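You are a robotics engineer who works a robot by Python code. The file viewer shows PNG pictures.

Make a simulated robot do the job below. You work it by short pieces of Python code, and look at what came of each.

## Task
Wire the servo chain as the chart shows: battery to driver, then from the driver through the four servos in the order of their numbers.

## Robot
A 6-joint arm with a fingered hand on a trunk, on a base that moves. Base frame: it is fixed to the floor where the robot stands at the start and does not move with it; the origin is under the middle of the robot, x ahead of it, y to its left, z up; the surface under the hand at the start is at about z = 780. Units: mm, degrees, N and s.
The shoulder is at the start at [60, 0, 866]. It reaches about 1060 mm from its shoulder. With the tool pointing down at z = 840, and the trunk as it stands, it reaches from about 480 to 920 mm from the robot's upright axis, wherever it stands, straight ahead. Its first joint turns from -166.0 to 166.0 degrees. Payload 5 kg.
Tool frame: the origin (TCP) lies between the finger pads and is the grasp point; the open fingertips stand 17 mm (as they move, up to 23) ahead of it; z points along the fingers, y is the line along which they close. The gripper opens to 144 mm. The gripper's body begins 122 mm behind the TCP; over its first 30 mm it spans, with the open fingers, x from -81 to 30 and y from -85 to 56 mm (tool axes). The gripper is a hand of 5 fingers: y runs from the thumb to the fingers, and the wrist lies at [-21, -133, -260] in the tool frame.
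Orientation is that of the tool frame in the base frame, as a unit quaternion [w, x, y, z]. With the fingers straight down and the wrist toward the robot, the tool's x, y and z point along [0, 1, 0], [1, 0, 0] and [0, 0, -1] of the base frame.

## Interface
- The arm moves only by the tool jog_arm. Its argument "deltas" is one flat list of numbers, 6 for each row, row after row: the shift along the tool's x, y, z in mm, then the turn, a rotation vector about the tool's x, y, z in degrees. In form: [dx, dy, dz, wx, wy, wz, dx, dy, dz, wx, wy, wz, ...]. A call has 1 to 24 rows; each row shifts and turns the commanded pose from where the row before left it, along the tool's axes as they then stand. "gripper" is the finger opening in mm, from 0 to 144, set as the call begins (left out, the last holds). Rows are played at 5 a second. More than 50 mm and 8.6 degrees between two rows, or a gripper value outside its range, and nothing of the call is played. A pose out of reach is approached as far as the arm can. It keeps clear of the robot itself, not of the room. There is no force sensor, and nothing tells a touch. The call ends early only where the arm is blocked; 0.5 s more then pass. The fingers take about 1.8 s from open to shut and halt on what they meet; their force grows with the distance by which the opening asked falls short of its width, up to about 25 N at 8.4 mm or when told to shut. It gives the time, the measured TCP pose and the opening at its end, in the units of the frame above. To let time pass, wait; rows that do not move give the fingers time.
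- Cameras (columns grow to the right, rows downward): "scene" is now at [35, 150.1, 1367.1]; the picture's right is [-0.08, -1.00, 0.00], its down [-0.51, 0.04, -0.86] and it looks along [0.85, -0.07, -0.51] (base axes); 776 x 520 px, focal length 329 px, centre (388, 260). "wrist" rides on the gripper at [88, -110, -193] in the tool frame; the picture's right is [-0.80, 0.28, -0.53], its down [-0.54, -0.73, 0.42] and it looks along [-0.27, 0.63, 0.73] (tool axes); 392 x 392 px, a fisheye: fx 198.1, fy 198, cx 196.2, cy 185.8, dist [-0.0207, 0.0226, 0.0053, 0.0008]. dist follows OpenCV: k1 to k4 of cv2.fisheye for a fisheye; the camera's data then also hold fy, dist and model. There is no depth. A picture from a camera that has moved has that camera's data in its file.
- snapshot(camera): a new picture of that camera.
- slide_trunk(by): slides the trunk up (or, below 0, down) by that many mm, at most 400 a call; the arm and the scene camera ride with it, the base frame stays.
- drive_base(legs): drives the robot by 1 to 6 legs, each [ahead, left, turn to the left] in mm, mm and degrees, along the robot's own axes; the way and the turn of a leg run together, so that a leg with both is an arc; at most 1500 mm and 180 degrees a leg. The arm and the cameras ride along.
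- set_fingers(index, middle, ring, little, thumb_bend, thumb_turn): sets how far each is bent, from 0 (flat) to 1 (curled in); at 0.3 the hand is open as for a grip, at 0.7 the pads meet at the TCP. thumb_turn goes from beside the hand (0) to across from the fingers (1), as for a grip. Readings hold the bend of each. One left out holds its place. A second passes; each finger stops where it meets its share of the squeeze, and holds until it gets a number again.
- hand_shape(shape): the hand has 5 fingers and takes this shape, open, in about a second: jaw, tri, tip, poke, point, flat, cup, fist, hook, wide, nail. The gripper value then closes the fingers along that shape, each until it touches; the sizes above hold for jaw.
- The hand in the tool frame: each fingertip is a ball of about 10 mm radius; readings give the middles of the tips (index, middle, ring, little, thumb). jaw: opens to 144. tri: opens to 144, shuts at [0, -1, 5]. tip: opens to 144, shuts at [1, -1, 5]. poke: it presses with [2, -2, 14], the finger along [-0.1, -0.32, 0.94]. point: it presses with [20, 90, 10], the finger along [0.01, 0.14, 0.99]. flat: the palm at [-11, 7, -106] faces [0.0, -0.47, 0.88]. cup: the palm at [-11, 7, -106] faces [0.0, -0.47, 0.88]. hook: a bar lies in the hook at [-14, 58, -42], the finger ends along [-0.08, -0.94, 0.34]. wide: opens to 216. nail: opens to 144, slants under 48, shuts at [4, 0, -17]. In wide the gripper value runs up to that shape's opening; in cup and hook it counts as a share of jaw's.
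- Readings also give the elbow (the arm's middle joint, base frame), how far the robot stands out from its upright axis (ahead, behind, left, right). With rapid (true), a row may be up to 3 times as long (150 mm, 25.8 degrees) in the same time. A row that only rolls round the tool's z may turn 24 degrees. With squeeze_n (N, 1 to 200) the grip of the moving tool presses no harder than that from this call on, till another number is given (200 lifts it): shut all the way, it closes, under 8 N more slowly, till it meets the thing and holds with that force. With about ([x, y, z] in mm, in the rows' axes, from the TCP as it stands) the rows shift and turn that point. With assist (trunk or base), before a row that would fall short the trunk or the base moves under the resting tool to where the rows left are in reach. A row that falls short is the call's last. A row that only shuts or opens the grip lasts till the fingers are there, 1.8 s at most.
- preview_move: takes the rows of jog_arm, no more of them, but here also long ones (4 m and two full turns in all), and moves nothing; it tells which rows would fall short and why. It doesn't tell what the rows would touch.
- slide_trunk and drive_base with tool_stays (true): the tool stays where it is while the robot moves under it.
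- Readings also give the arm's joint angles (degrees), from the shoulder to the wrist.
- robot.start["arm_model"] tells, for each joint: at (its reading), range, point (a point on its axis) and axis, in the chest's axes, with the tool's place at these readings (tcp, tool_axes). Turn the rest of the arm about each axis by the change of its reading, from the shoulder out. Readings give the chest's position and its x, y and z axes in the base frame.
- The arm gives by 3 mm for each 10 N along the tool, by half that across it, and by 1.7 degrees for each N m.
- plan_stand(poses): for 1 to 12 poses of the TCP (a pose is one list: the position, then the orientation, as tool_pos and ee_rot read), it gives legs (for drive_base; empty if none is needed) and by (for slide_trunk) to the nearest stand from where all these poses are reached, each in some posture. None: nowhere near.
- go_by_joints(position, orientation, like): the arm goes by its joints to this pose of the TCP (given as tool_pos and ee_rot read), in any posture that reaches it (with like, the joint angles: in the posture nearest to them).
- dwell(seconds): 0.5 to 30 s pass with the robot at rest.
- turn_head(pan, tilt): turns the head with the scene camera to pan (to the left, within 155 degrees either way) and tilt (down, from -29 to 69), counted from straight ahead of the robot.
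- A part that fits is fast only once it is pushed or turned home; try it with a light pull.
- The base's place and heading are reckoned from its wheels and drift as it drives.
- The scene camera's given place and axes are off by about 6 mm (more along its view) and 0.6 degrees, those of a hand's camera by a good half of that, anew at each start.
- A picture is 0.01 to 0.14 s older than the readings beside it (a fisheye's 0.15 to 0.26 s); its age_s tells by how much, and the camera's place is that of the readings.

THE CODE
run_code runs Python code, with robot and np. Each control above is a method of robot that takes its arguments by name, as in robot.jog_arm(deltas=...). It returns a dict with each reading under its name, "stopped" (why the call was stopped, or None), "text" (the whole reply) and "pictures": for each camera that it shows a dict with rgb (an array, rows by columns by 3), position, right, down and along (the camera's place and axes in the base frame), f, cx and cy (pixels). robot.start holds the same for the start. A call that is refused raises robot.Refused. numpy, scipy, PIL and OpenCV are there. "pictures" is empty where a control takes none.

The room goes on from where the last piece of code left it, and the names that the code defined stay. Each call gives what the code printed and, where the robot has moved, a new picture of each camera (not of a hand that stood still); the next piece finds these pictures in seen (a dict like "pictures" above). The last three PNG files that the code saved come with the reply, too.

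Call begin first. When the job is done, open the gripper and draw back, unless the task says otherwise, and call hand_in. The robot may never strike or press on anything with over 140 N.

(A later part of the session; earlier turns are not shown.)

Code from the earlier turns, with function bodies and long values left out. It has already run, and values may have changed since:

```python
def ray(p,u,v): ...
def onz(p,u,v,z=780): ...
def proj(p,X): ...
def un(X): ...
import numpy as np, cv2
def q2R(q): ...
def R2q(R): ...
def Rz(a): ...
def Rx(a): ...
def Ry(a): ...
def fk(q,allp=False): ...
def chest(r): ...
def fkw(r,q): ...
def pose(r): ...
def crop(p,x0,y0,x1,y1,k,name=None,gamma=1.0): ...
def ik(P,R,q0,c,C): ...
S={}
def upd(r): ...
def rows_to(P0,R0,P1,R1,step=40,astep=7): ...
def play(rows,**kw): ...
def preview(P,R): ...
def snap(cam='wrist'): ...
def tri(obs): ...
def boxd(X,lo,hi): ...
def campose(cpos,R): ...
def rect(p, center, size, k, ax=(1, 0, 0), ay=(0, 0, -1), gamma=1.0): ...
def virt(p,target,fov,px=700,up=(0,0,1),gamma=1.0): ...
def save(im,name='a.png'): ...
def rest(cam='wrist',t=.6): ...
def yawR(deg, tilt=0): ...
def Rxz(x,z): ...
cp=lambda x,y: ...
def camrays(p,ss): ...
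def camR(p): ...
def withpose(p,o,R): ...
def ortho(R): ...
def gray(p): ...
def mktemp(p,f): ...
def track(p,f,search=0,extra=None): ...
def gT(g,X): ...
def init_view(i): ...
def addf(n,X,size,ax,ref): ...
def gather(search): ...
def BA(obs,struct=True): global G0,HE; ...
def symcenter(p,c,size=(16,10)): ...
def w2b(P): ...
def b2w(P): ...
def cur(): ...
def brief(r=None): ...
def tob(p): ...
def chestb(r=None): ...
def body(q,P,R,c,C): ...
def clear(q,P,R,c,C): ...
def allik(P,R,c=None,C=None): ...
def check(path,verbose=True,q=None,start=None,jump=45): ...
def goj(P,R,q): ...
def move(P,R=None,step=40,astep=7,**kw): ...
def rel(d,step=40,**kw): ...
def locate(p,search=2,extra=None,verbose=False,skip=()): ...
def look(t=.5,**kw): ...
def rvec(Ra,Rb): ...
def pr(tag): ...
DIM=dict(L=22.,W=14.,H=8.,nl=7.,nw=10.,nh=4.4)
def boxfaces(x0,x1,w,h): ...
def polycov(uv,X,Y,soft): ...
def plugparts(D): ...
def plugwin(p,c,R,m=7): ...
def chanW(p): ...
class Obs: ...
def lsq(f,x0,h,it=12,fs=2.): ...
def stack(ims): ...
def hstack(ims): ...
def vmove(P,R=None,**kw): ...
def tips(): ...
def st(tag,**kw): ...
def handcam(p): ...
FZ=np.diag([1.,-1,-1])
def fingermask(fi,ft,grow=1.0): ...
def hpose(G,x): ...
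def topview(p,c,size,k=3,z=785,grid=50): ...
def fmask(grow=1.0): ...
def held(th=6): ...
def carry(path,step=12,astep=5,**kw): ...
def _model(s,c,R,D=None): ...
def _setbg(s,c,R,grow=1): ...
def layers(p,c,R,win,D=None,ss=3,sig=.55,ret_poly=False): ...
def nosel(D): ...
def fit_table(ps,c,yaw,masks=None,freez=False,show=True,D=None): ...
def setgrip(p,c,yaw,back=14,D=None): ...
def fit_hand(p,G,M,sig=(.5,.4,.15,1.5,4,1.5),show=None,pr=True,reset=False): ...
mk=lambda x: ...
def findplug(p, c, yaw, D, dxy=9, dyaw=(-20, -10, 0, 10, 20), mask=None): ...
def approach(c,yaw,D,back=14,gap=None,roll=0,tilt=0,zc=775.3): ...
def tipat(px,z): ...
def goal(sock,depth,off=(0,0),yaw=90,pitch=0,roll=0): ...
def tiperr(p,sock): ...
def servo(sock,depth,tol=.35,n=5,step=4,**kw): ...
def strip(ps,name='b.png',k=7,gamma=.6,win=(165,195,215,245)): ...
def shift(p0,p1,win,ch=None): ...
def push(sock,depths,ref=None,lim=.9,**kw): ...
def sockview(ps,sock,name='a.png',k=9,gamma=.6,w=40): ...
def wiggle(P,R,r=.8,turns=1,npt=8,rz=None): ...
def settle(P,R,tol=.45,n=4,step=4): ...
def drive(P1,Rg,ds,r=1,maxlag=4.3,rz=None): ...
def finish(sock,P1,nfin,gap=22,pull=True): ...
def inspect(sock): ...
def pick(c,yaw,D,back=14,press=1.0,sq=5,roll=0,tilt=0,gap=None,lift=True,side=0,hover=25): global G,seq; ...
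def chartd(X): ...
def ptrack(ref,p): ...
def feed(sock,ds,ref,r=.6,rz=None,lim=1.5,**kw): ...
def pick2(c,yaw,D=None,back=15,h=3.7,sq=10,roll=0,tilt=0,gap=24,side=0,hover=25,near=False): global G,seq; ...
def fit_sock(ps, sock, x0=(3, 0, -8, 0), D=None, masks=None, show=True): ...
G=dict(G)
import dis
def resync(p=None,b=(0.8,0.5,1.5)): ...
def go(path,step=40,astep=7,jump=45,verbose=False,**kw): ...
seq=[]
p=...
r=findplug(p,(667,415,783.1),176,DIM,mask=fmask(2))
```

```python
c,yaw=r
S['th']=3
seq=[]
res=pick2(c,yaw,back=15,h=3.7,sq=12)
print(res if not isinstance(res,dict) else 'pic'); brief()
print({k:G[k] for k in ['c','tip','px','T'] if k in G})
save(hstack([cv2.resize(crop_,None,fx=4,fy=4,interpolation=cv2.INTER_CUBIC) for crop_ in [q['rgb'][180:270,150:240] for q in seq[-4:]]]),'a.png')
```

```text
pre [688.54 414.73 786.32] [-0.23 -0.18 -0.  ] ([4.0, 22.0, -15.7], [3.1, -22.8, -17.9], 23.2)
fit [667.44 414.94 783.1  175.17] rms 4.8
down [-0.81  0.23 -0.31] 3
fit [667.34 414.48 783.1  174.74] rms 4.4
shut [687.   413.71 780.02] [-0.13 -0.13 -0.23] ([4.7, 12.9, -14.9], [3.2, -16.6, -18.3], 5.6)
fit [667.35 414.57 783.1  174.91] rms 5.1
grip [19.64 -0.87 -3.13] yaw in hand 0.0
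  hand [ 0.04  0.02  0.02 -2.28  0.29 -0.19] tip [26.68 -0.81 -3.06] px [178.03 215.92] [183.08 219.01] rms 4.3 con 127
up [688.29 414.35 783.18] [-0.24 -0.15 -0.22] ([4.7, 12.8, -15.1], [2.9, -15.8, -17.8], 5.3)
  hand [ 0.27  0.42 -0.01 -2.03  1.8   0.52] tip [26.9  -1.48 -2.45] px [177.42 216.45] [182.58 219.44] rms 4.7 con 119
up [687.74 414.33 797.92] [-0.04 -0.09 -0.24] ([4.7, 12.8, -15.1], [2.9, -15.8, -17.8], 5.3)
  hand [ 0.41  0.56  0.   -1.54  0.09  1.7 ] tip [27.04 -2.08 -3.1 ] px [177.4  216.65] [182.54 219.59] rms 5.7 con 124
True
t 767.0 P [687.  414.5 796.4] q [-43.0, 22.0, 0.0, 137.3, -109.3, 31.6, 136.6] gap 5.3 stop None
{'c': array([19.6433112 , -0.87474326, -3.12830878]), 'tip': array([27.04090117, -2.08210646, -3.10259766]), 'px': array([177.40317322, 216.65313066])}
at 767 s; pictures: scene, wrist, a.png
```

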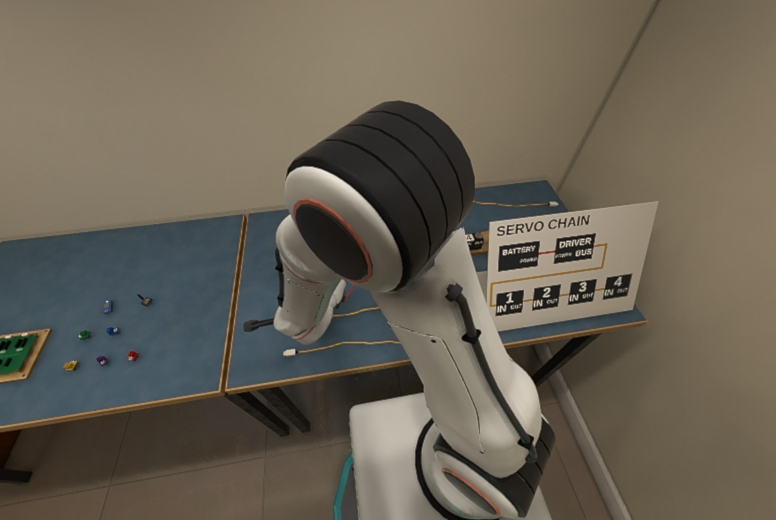

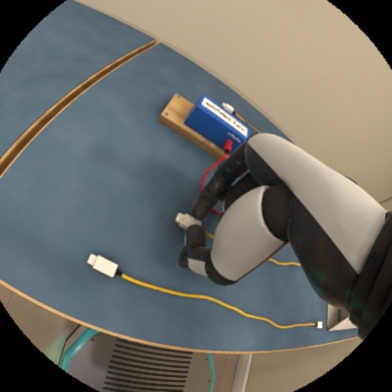

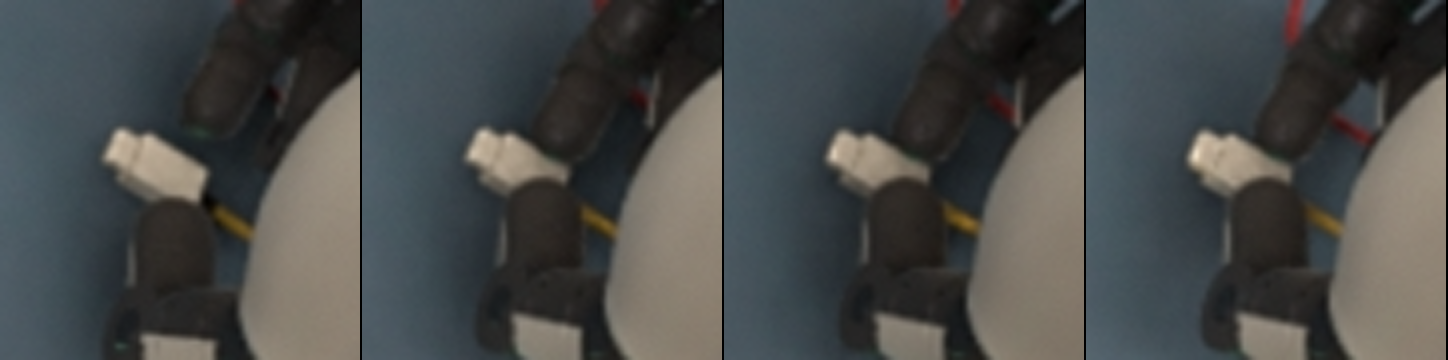

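```python
play([[0]*6],gripper=0,squeeze_n=25)
p=st('sq25'); fit_hand(p,G,G['M'])
rel([0,0,40],step=10)
p=st('up'); fit_hand(p,G,G['M'])
strip(seq[-4:],'a.png')
```

```text
sq25 [687.71 414.26 797.89] [-0.05 -0.09 -0.24] ([8.8, 12.3, -15.3], [0.8, -14.8, -17.0], 3.7)
  hand [ 0.67  1.53 -0.03  2.25  5.28  7.33] tip [27.04 -5.24 -1.14] px [175.66 219.43] [181.21 221.66] rms 4.8 con 120
up [687.9  413.54 836.96] [-0.14 -0.09 -0.19] ([9.0, 10.5, -15.0], [4.2, -16.6, -16.8], 3.8)
  hand [ 2.51  1.82 -0.08  0.59  4.24  3.99] tip [29.05 -4.22 -1.45] px [174.62 217.72] [180.05 220.32] rms 6.2 con 106
at 770 s; pictures: scene, wrist, a.png
```

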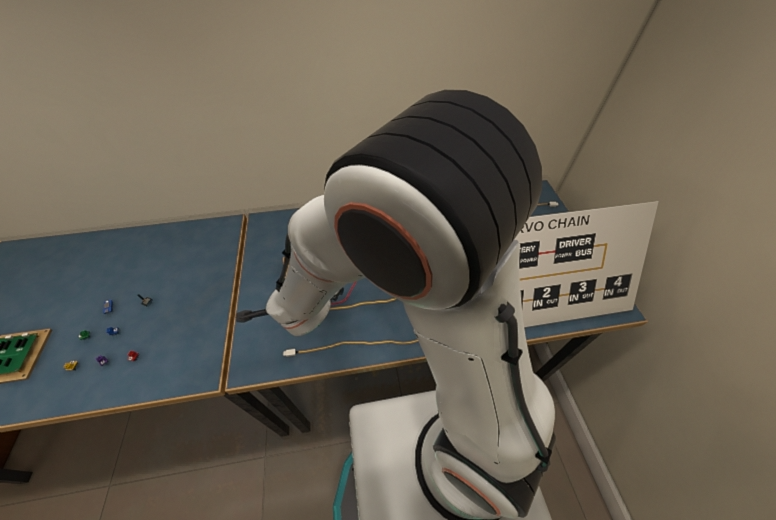

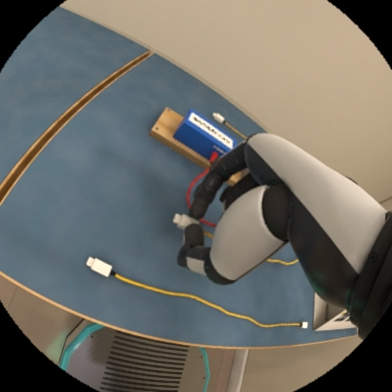

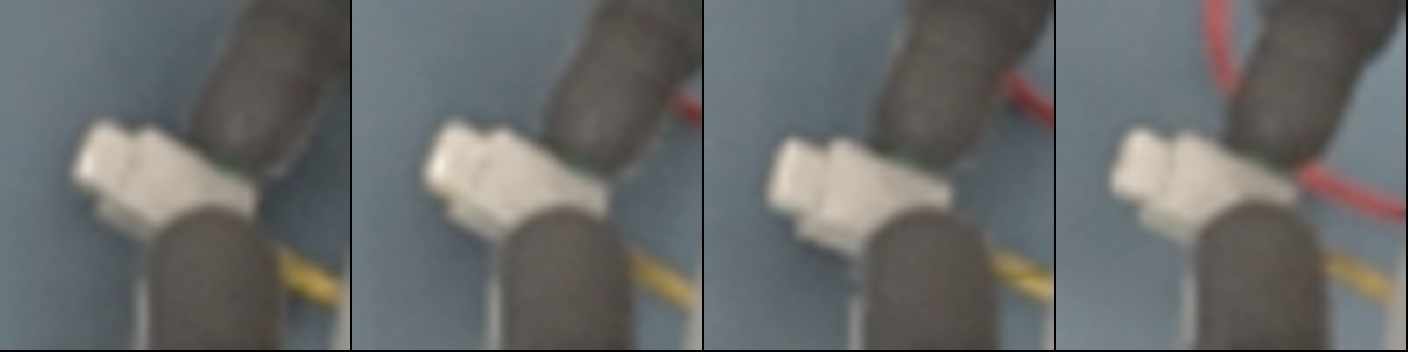

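```python
play([[0]*6],gripper=0,squeeze_n=12)
p=st('sq12'); fit_hand(p,G,G['M'])
P,R=S['cmd']
vmove((690,414,790),step=10); vmove((690,414,781.5),step=3)
p=st('down')
play([[0]*6],gripper=24)
rel([0,0,12],step=4)
p=st('open')
r=findplug(p,(667,413,783.1),180,DIM,mask=fmask(2)); print(r)
strip(seq[-3:],'a.png')
```

```text
sq12 [687.88 413.28 837.08] [-0.14 -0.08 -0.19] ([4.0, 12.0, -15.7], [6.9, -16.2, -16.8], 4.3)
  hand [ 2.38  2.06 -0.18 -1.07  3.12 -4.39] tip [28.93 -1.24 -1.79] px [175.76 215.55] [180.8  218.92] rms 9.5 con 100
down [689.87 414.05 782.4 ] [-0.14 -0.12 -0.27] ([4.3, 12.8, -15.4], [5.6, -16.1, -16.9], 4.7)
open [690.15 413.41 794.18] [-0.2  -0.11 -0.3 ] ([3.5, 22.9, -16.4], [2.7, -23.1, -18.6], 25.1)
coarse [  0.91 668.5  414.   180.  ]
fit [669.85 413.78 783.1  176.36] rms 4.2
(array([669.84673553, 413.77503292, 783.10020682]), np.float64(176.3572877227467))
at 777 s; pictures: scene, wrist, a.png
```

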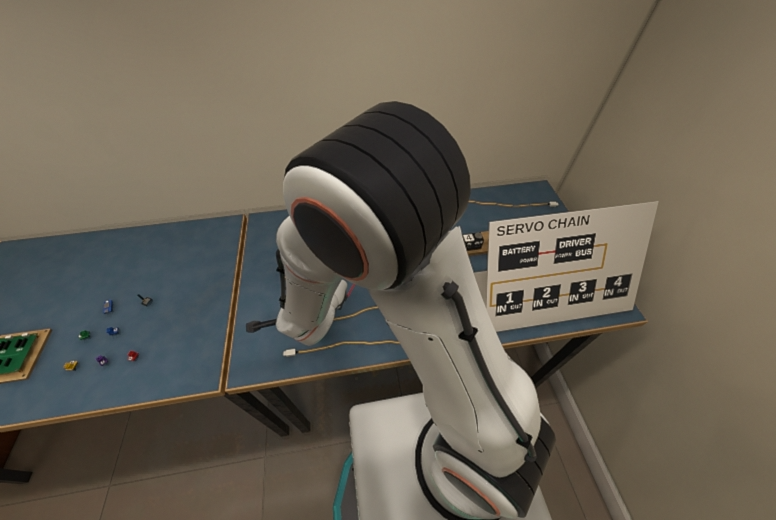

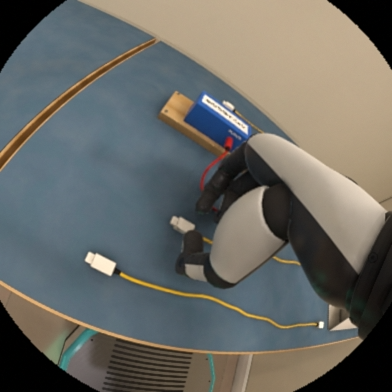

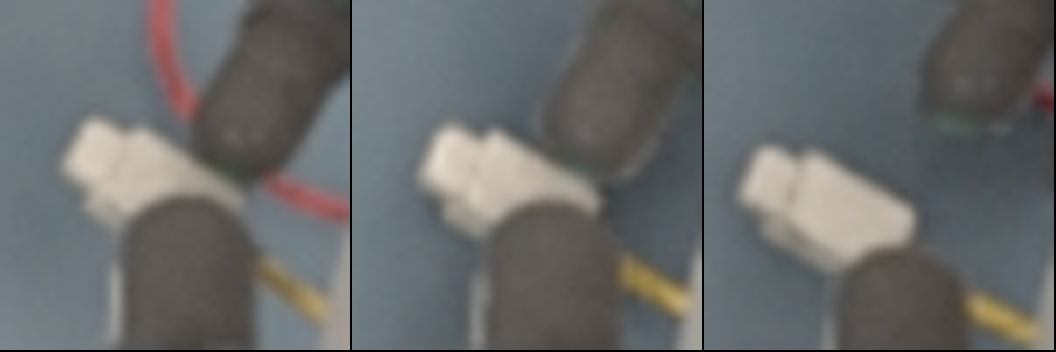

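```python
c,yaw=r
seq=[]
res=pick2(c,yaw,back=15,h=3.7,sq=10)
print(res); brief()
print({k:G[k] for k in ['c','tip','px'] if k in G})
z0=G['c'][2]
if res:
    G['T']=tipat(G['px'],z0); G['R']=FZ.copy()
    Pg,Rg=goal('DB',-14)
    path=[((720,420,830),yawR(165)),((790,450,830),yawR(125)),((Pg[0],Pg[1]-30,825),yawR(90)),(Pg,Rg)]
    print(carry(path))
    p=st('front'); S['bias']=p['Pv']-S['cmd'][0]; fit_hand(p,G,G['M'])
strip(seq[-4:],'a.png')
```

```text
pre [690.22 413.74 786.61] [-0.19 -0.2  -0.02] ([3.5, 22.9, -16.4], [2.7, -23.1, -18.6], 25.1)
fit [669.87 414.2  783.1  176.43] rms 4.3
down [-0.35  0.04 -0.28] 3
fit [670.28 413.84 783.1  176.32] rms 4.9
shut [690.3  414.12 779.11] [-0.19 -0.21  0.04] ([5.0, 12.4, -16.1], [2.9, -16.7, -17.9], 7.9)
fit [670.11 414.16 783.1  176.41] rms 5.1
grip [20.14 -1.22 -4.06] yaw in hand 0.1
  hand [-0.03  0.01  0.03 -2.56  1.45 -0.7 ] tip [27.1  -0.94 -3.57] px [177.89 215.69] [182.99 218.81] rms 4.4 con 126
up [691.06 415.04 782.5 ] [-0.15 -0.19  0.04] ([5.0, 12.4, -16.1], [2.9, -16.7, -17.9], 7.8)
  hand [ 0.06  0.14  0.05 -0.65  1.05 -0.46] tip [27.2  -1.17 -3.74] px [177.82 215.76] [182.92 218.88] rms 5.5 con 141
up [691.51 414.97 796.69] [-0.21 -0.16  0.05] ([5.0, 12.4, -16.1], [2.9, -16.7, -17.9], 7.8)
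  hand [ 0.22  0.32  0.03 -0.08  0.07 -0.23] tip [27.36 -1.45 -4.09] px [177.76 215.79] [182.83 218.92] rms 5.1 con 127
True
t 786.9 P [690.3 414.9 796.3] q [-42.0, 22.0, 0.0, 137.9, -112.6, 30.8, 138.3] gap 7.8 stop None
{'c': array([20.13807376, -1.21813461, -4.06446341]), 'tip': array([27.3629754 , -1.44759762, -4.09320015]), 'px': array([177.75851369, 215.7926272 ])}
True
front [847.38 525.31 810.45] [-0.4  -0.04  0.14] ([5.0, 12.4, -16.1], [2.9, -16.7, -17.9], 7.7)
  hand [ 0.52  0.63 -0.01  2.85 -0.15  0.42] tip [27.65 -2.01 -4.11] px [177.38 216.06] [182.49 219.13] rms 4.4 con 39
at 794 s; pictures: scene, wrist, a.png
```

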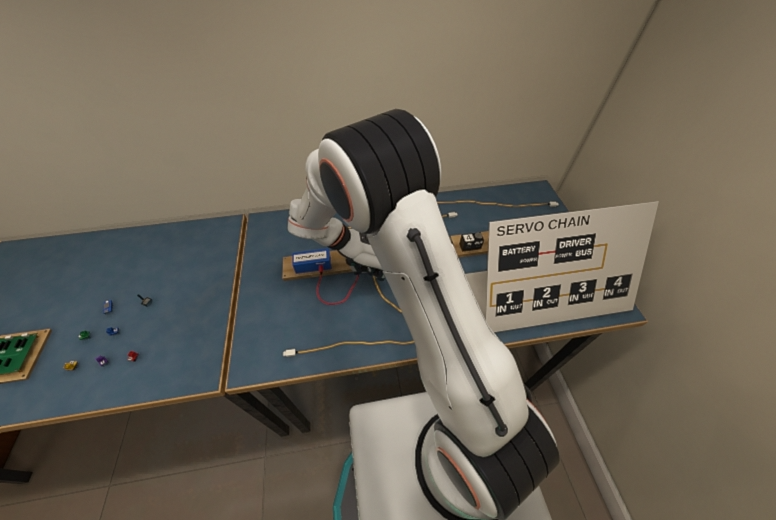

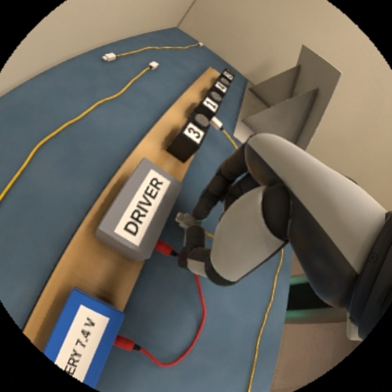

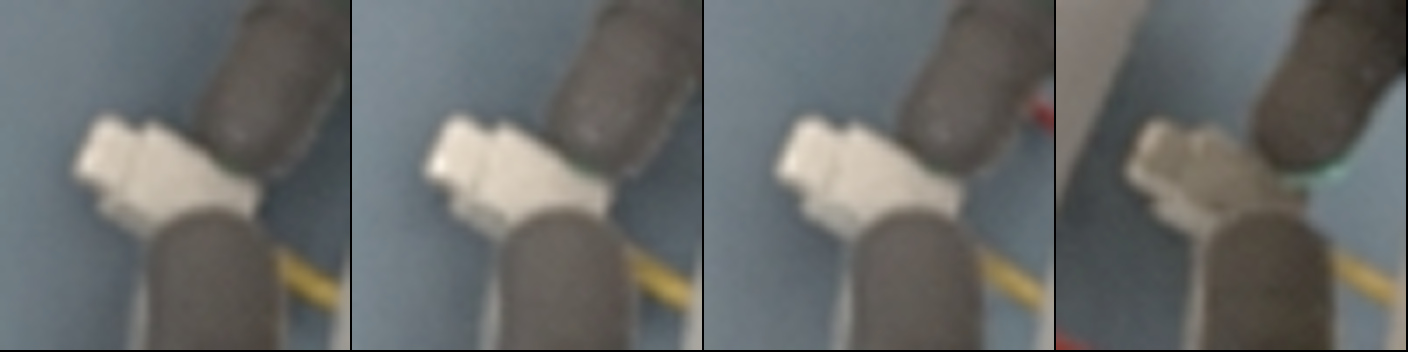

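```python
G['T']=tipat(np.array([177.6,215.9]),-4.05); G['R']=FZ.copy(); print(G['T'])
seq=[]
ref=servo('DB',-4,tol=.4,n=6,step=2)
r=feed('DB',[-2,-1,0,1,2,3],ref,r=0,lim=1.0)
print(r if not isinstance(r,dict) else '')
strip(seq[-6:],'a.png')
sockview(seq[-5:],'DB','b.png')
```

```text
[27.47228934 -1.64969756 -4.05      ]
depth -4 tip [-0.31 -3.74  0.13] rot [-0.35 -0.02  0.15] tries 1 nf 5 ([5.0, 12.4, -16.1], [2.9, -16.7, -17.9], 7.7)
 d -2 tip [ 0.07 -1.46  0.1 ] tail px [-0.13 -0.01] index [ 0.12 -0.2 ] gap 7.7
 d -1 tip [ 0.23 -0.74 -0.69] tail px [-0.03 -0.01] index [ 0.13 -0.26] gap 7.7
 d 0 tip [-0.45 -0.08 -0.68] tail px [-0.07 -0.  ] index [ 0.18 -0.3 ] gap 7.7
 d 1 tip [-0.24  0.57 -0.38] tail px [-0.08 -0.04] index [ 0.18 -0.36] gap 7.7
 d 2 tip [-0.44  1.59  0.16] tail px [-0.06  0.  ] index [ 0.1  -0.22] gap 7.6
 d 3 tip [-0.36  1.7   0.38] tail px [-0.23  0.01] index [ 0.14 -0.37] gap 6.7
True
at 804 s; pictures: scene, wrist, a.png, b.png
```

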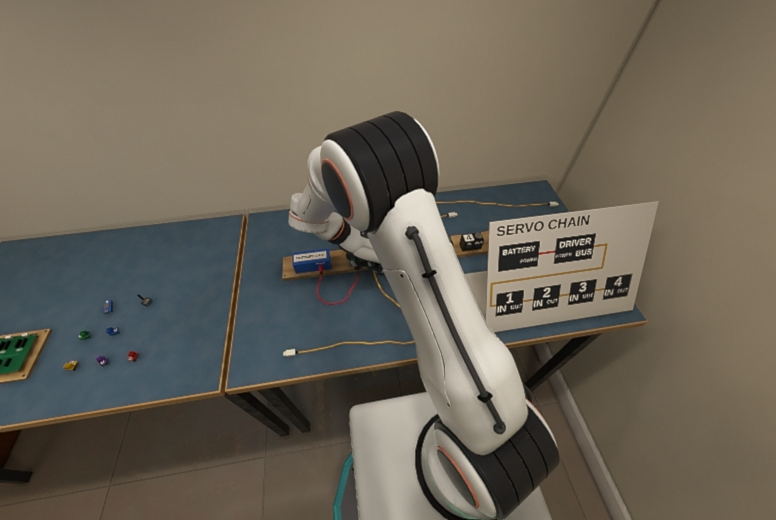

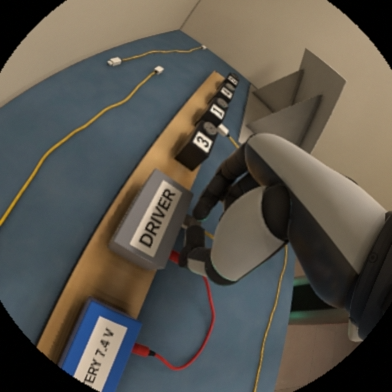

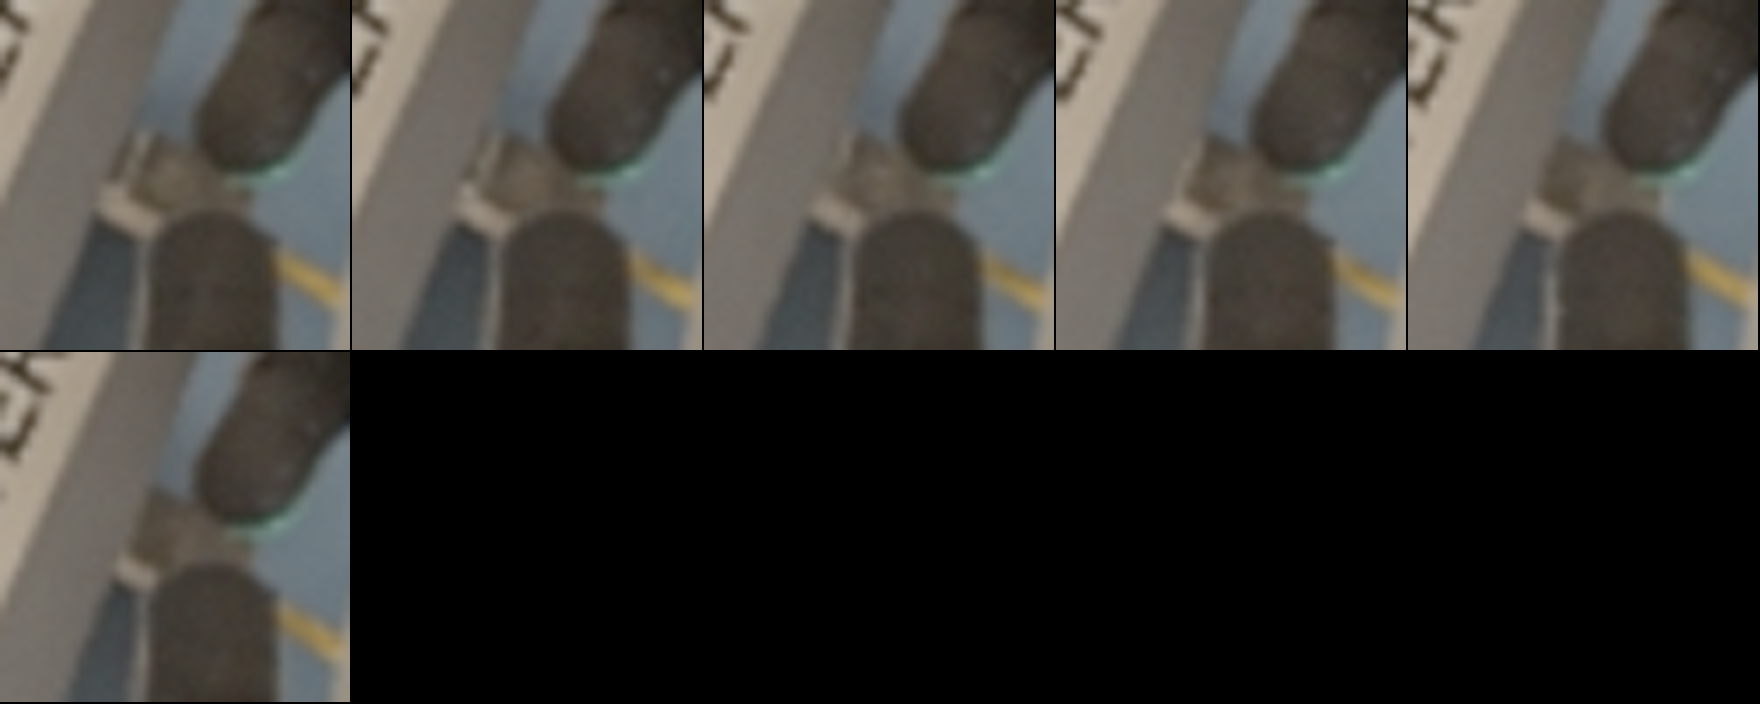

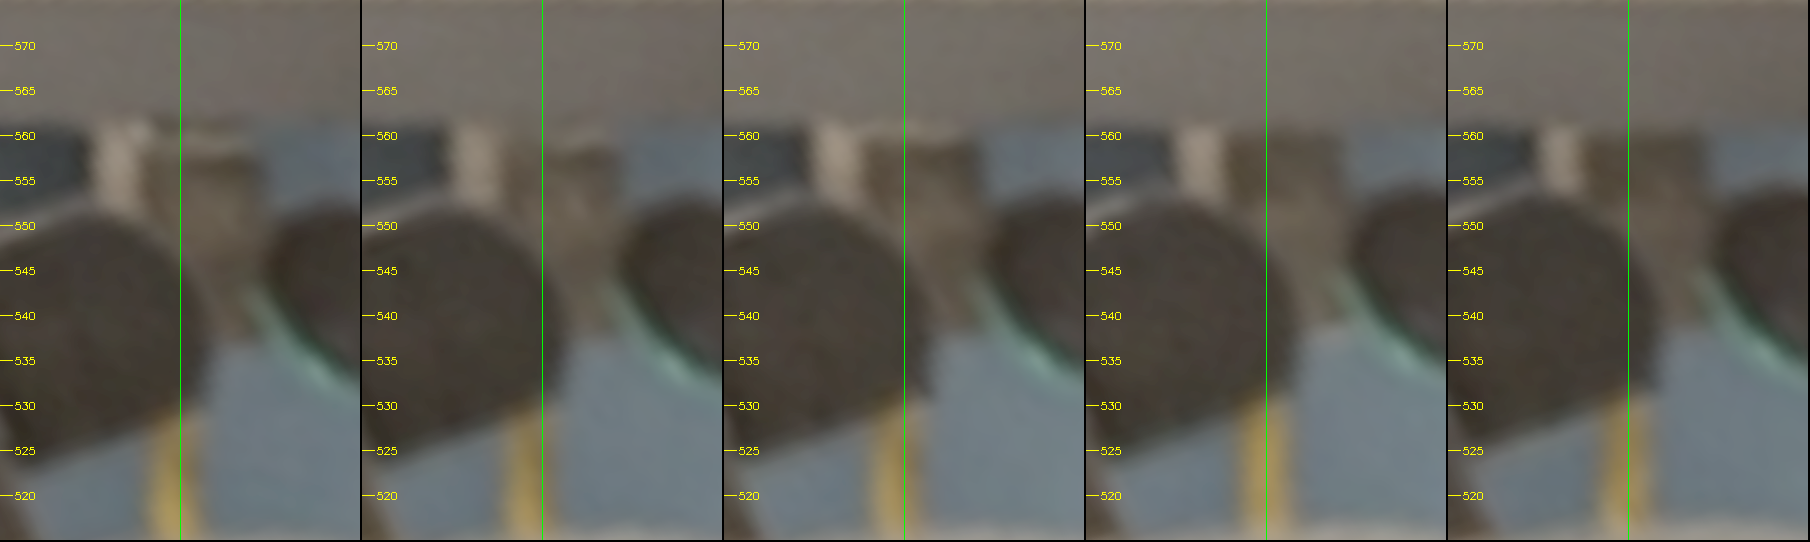

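```python
play([[0]*6],gripper=0,squeeze_n=25)
p=st('sq'); print(tiperr(p,'DB'))
r=feed('DB',[3.5,4.5,5.5,6.3,7.1,7.9,8.7,9.5,10.3,11],ref,r=.8,rz=.5,lim=1.3,lag=4.0)
print(r)
sockview(seq[-10:],'DB','b.png',k=7)
```

```text
sq [849.56 543.48 812.93] [-0.32  0.    0.18] ([4.0, 13.6, -15.7], [2.1, -16.0, -17.8], 4.5)
[-0.09646719  2.96817737  0.95960791]
 d 3.5 tip [-0.43  2.29  0.46] tail px [-0.12 -0.04] index [-0.27 -0.23] gap 4.2
 d 4.5 tip [0.11 2.76 0.17] tail px [-0.07 -0.13] index [-0.15 -0.27] gap 4.1
 d 5.5 tip [0.14 2.94 0.22] tail px [-0.03 -0.15] index [-0.17 -0.34] gap 4.2
 d 6.3 tip [-0.13  3.98  0.14] tail px [-0.19 -0.32] index [-0.06 -0.75] gap 4.5
 d 7.1 tip [-0.13  4.43  0.25] tail px [ 0.   -0.33] index [-0.09 -0.6 ] gap 4.8
 d 7.9 tip [-0.06  5.3  -0.03] tail px [ 0.13 -0.25] index [ 0.18 -0.67] gap 4.8
 d 8.7 tip [0.41 6.14 0.48] tail px [-0.03 -0.23] index [ 0.02 -0.64] gap 4.3
 d 9.5 tip [ 0.49  6.75 -0.05] tail px [ 0.09 -0.29] index [ 0.02 -0.52] gap 4.2
 d 10.3 tip [0.36 8.29 0.3 ] tail px [-0.09 -0.12] index [ 0.25 -0.39] gap 4.1
 d 11 tip [0.34 8.95 0.55] tail px [-0.04 -0.16] index [ 0.47 -0.59] gap 4.2
True
at 836 s; pictures: scene, wrist, b.png
```

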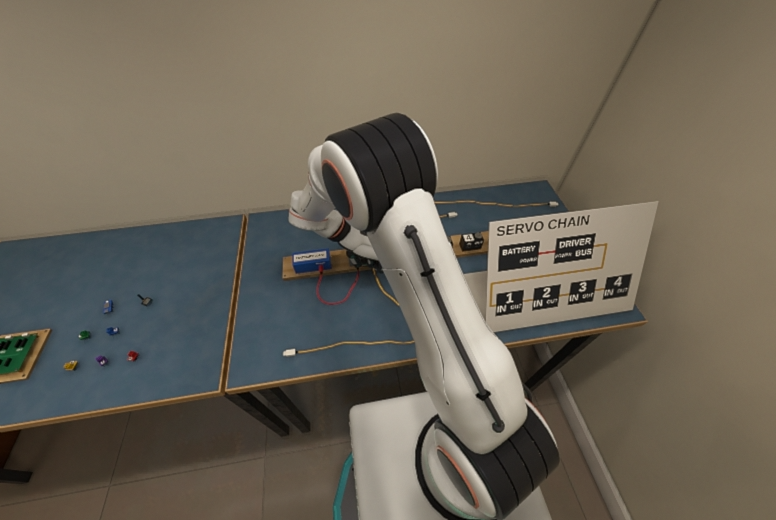

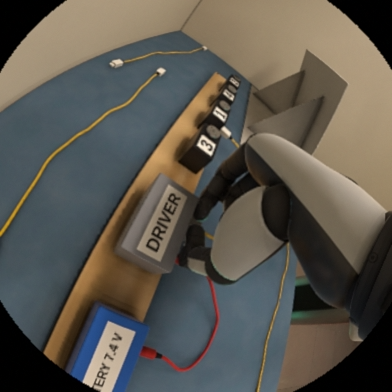

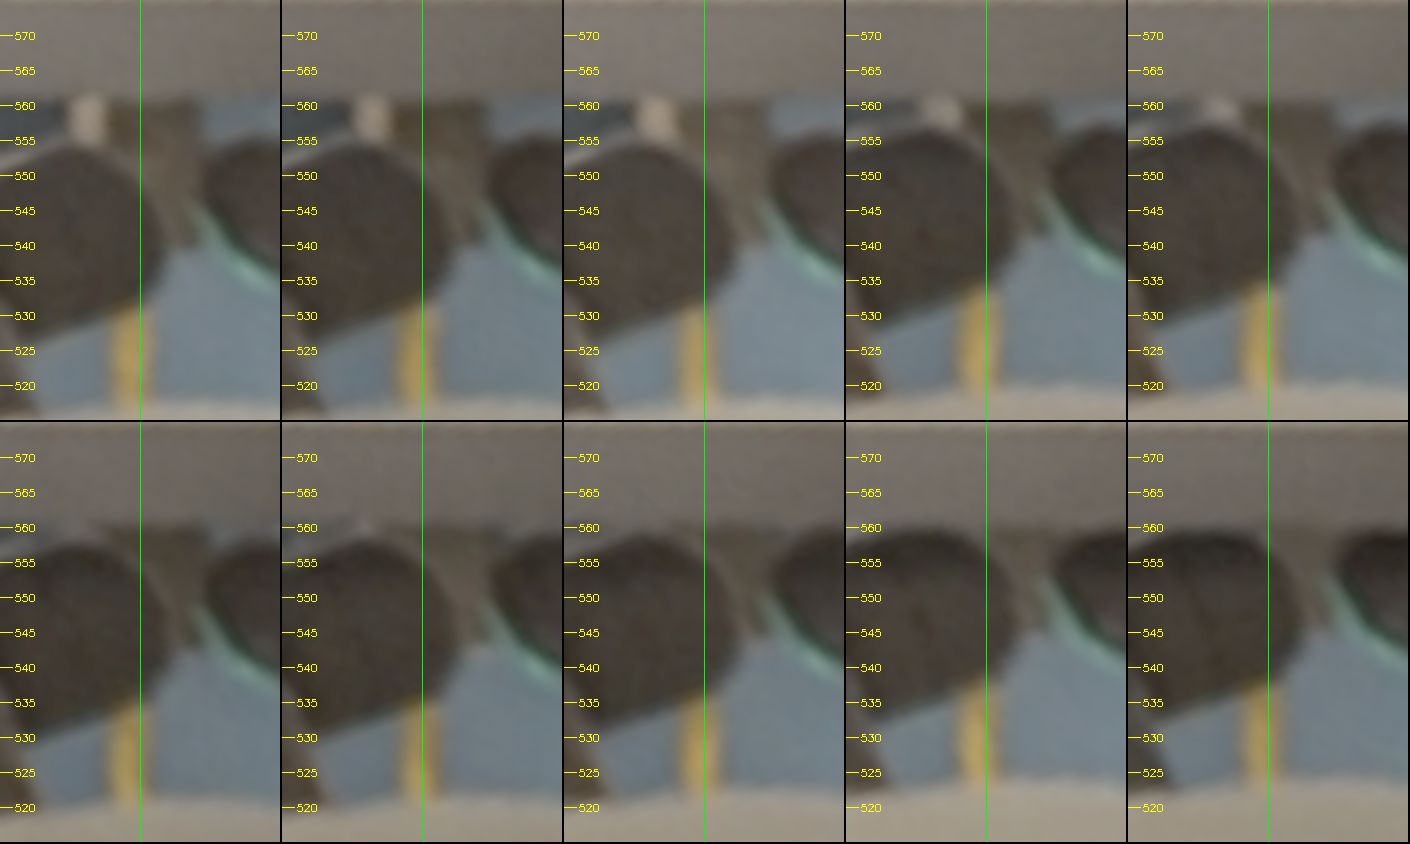

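```python
r=feed('DB',[11.7,12.4],ref,r=.6,rz=.4,lim=1.3,lag=4.0)
print(r)
sockview(seq[-4:],'DB','b.png',k=9)
```

```text
d 11.7 tip [0.43 9.12 0.5 ] tail px [ 0.05 -0.22] index [ 0.47 -0.65] gap 4.2
 d 12.4 tip [0.25 9.69 0.43] tail px [-0.17 -0.03] index [ 0.65 -0.67] gap 4.2
True
at 842 s; pictures: scene, wrist, b.png
```

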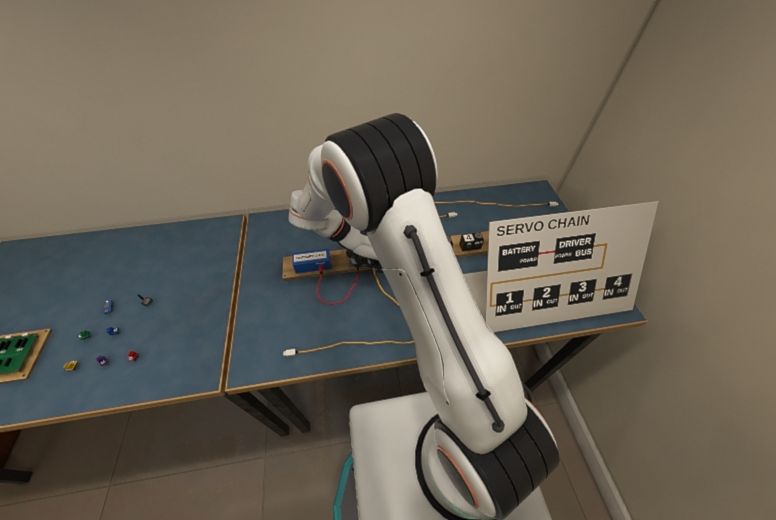

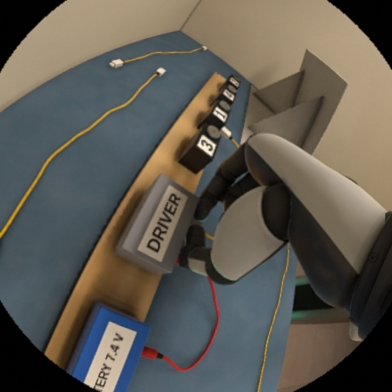

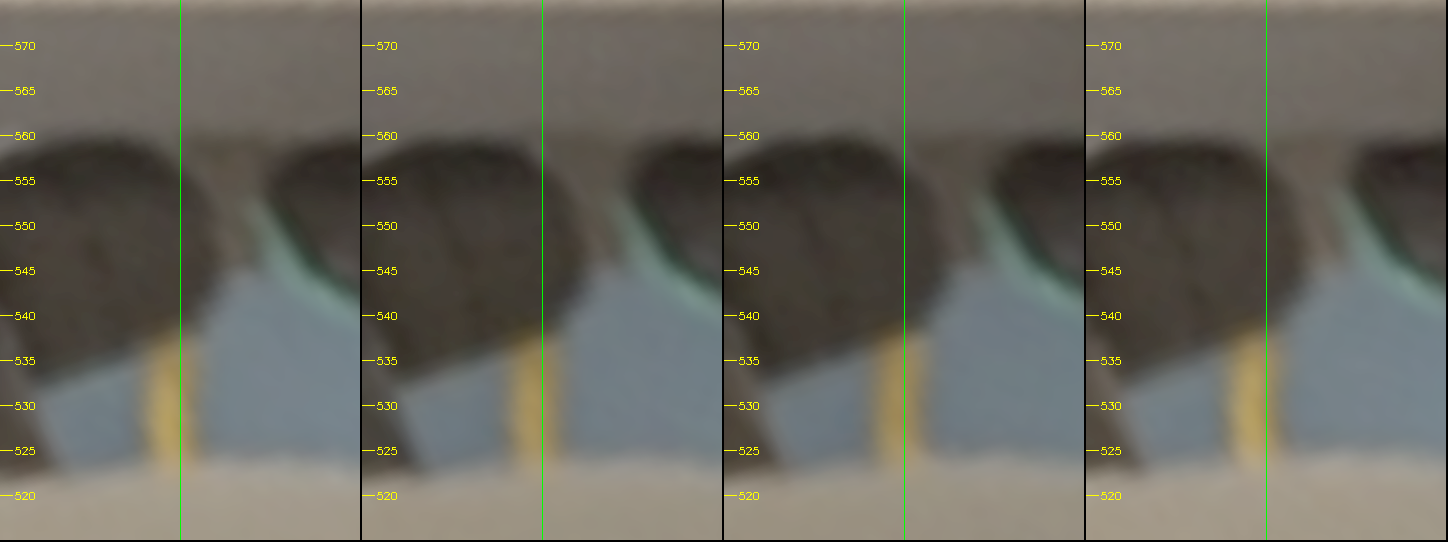

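```python
def release(sock,d,gap=15,up=65,**kw):
    vmove(*goal(sock,d,**kw),step=1)
    p=st('eased'); print(tiperr(p,sock))
    play([[0]*6],gripper=gap)
    p=st('open')
    rel([0,0,20],step=5)
    rel([0,0,up-20],step=15)
    p=st('up')
seq=[]
release('DB',8.3)
sockview(seq,'DB','b.png')
seq=[]
if go([((1000,575,885),yawR(100))]): st('w1')
if go([((910,600,885),yawR(135))]): st('w2')
if go([((894,600,885),yawR(150))]): st('w3')
r=fit_sock(seq,'DB',x0=(7,0,0,0),masks=[fmask(2)]*3)
sockview(seq,'DB','c.png')
```

```text
eased [849.48 549.58 812.03] [-0.21  0.02  0.12] ([4.7, 12.2, -15.0], [3.0, -16.4, -17.3], 4.3)
[-0.1476276   9.06110083  0.10937136]
open [849.45 549.27 810.45] [-0.31 -0.05  0.18] ([4.0, 19.3, -16.1], [4.2, -19.5, -16.6], 15.9)
up [848.32 549.56 874.49] [-0.43 -0.03  0.14] ([4.0, 19.3, -16.1], [4.2, -19.5, -16.6], 15.9)
w1 [1002.86  575.66  884.72] [-0.17 -0.13 -0.2 ] ([4.0, 19.3, -16.1], [4.2, -19.5, -16.6], 15.9)
w2 [911.78 600.39 886.69] [-0.34 -0.19 -0.06] ([4.0, 19.3, -16.1], [4.2, -19.5, -16.6], 15.9)
w3 [896.59 600.74 886.66] [-0.15 -0.08  0.02] ([4.0, 19.3, -16.1], [4.2, -19.5, -16.6], 15.9)
DB depth 6.71 yaw 0.6 pitch -5.7 roll 0.4 off -0.26 1.07
at 854 s; pictures: scene, wrist, b.png, f.png, c.png
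```

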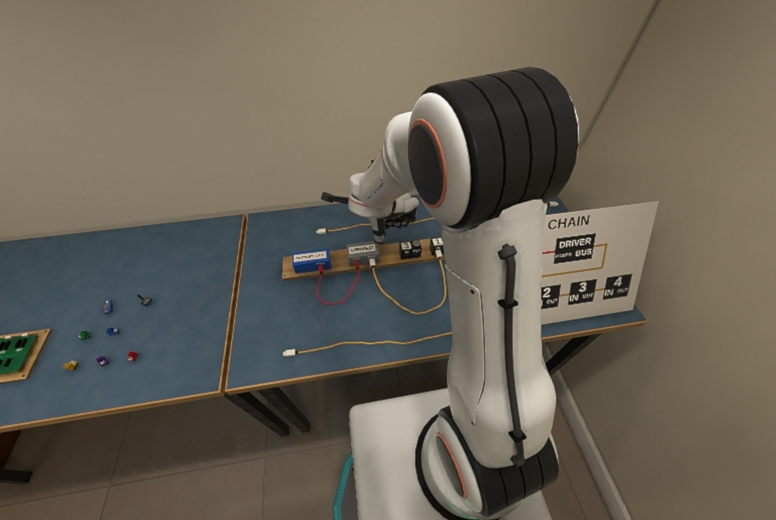

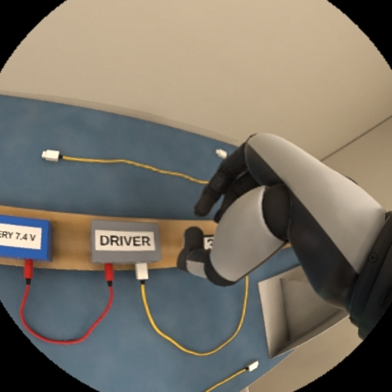

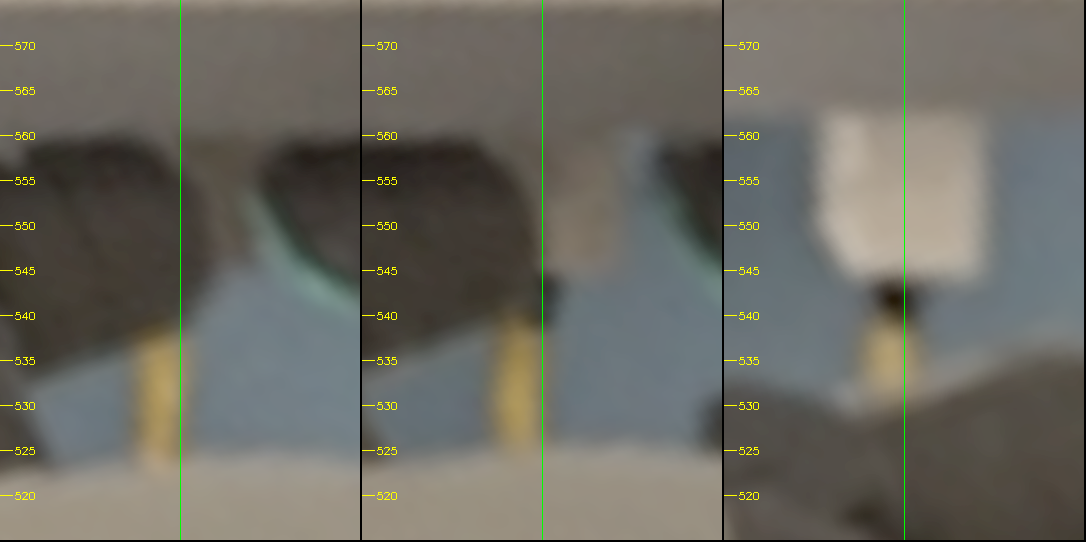

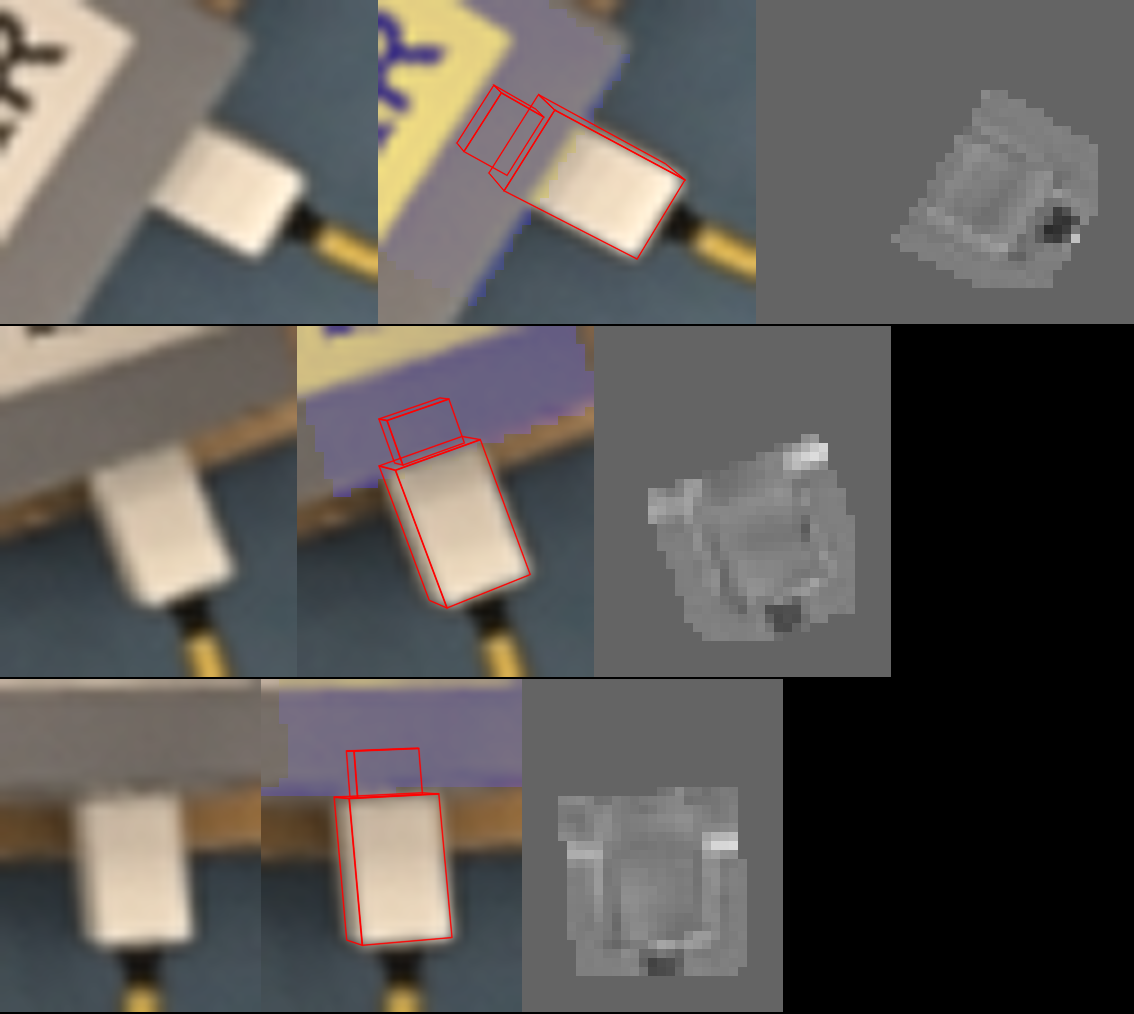

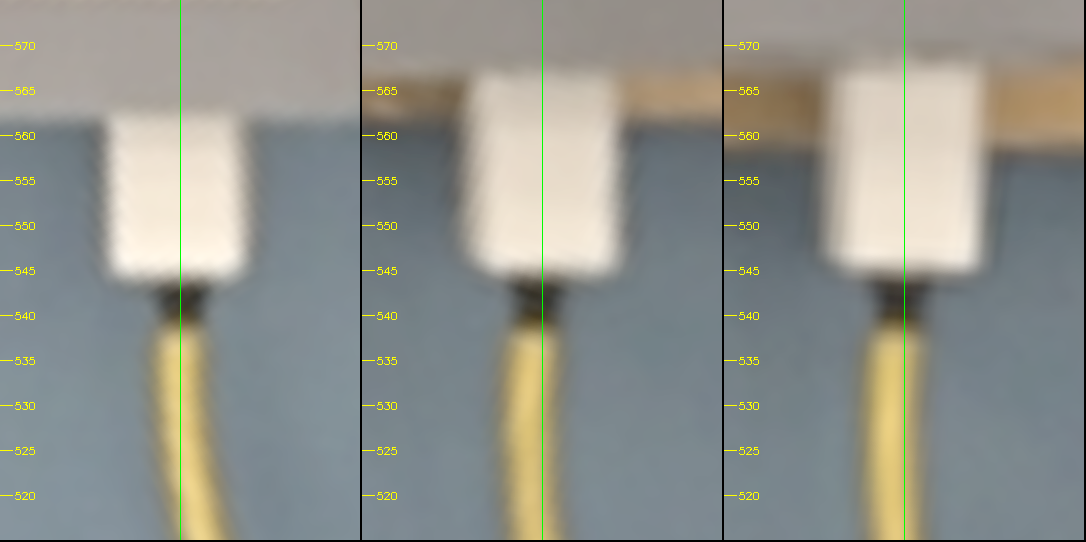

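```python
seqDB=list(seq); seq=[]
if go([((760,480,890),yawR(170)),((650,380,860),yawR(180))],gripper=24):
    p=st('a')
    r=findplug(p,(598,335,783.1),180,DIM,mask=fmask(2)); print(r)
    s_=snap('scene')
    save(topview(p,(700,400),(420,280),k=2.5),'a.png')
```

```text
a [651.58 381.23 862.3 ] [-0.08 -0.07 -0.11] ([3.6, 23.4, -16.4], [2.7, -23.2, -17.4], 23.3)
coarse [  0.98 598.5  334.   180.  ]
fit [598.83 334.16 783.1  178.18] rms 5.6
(array([598.83296792, 334.1607687 , 783.10012565]), np.float64(178.17661445956224))
at 857 s; pictures: scene, wrist, a.png
```

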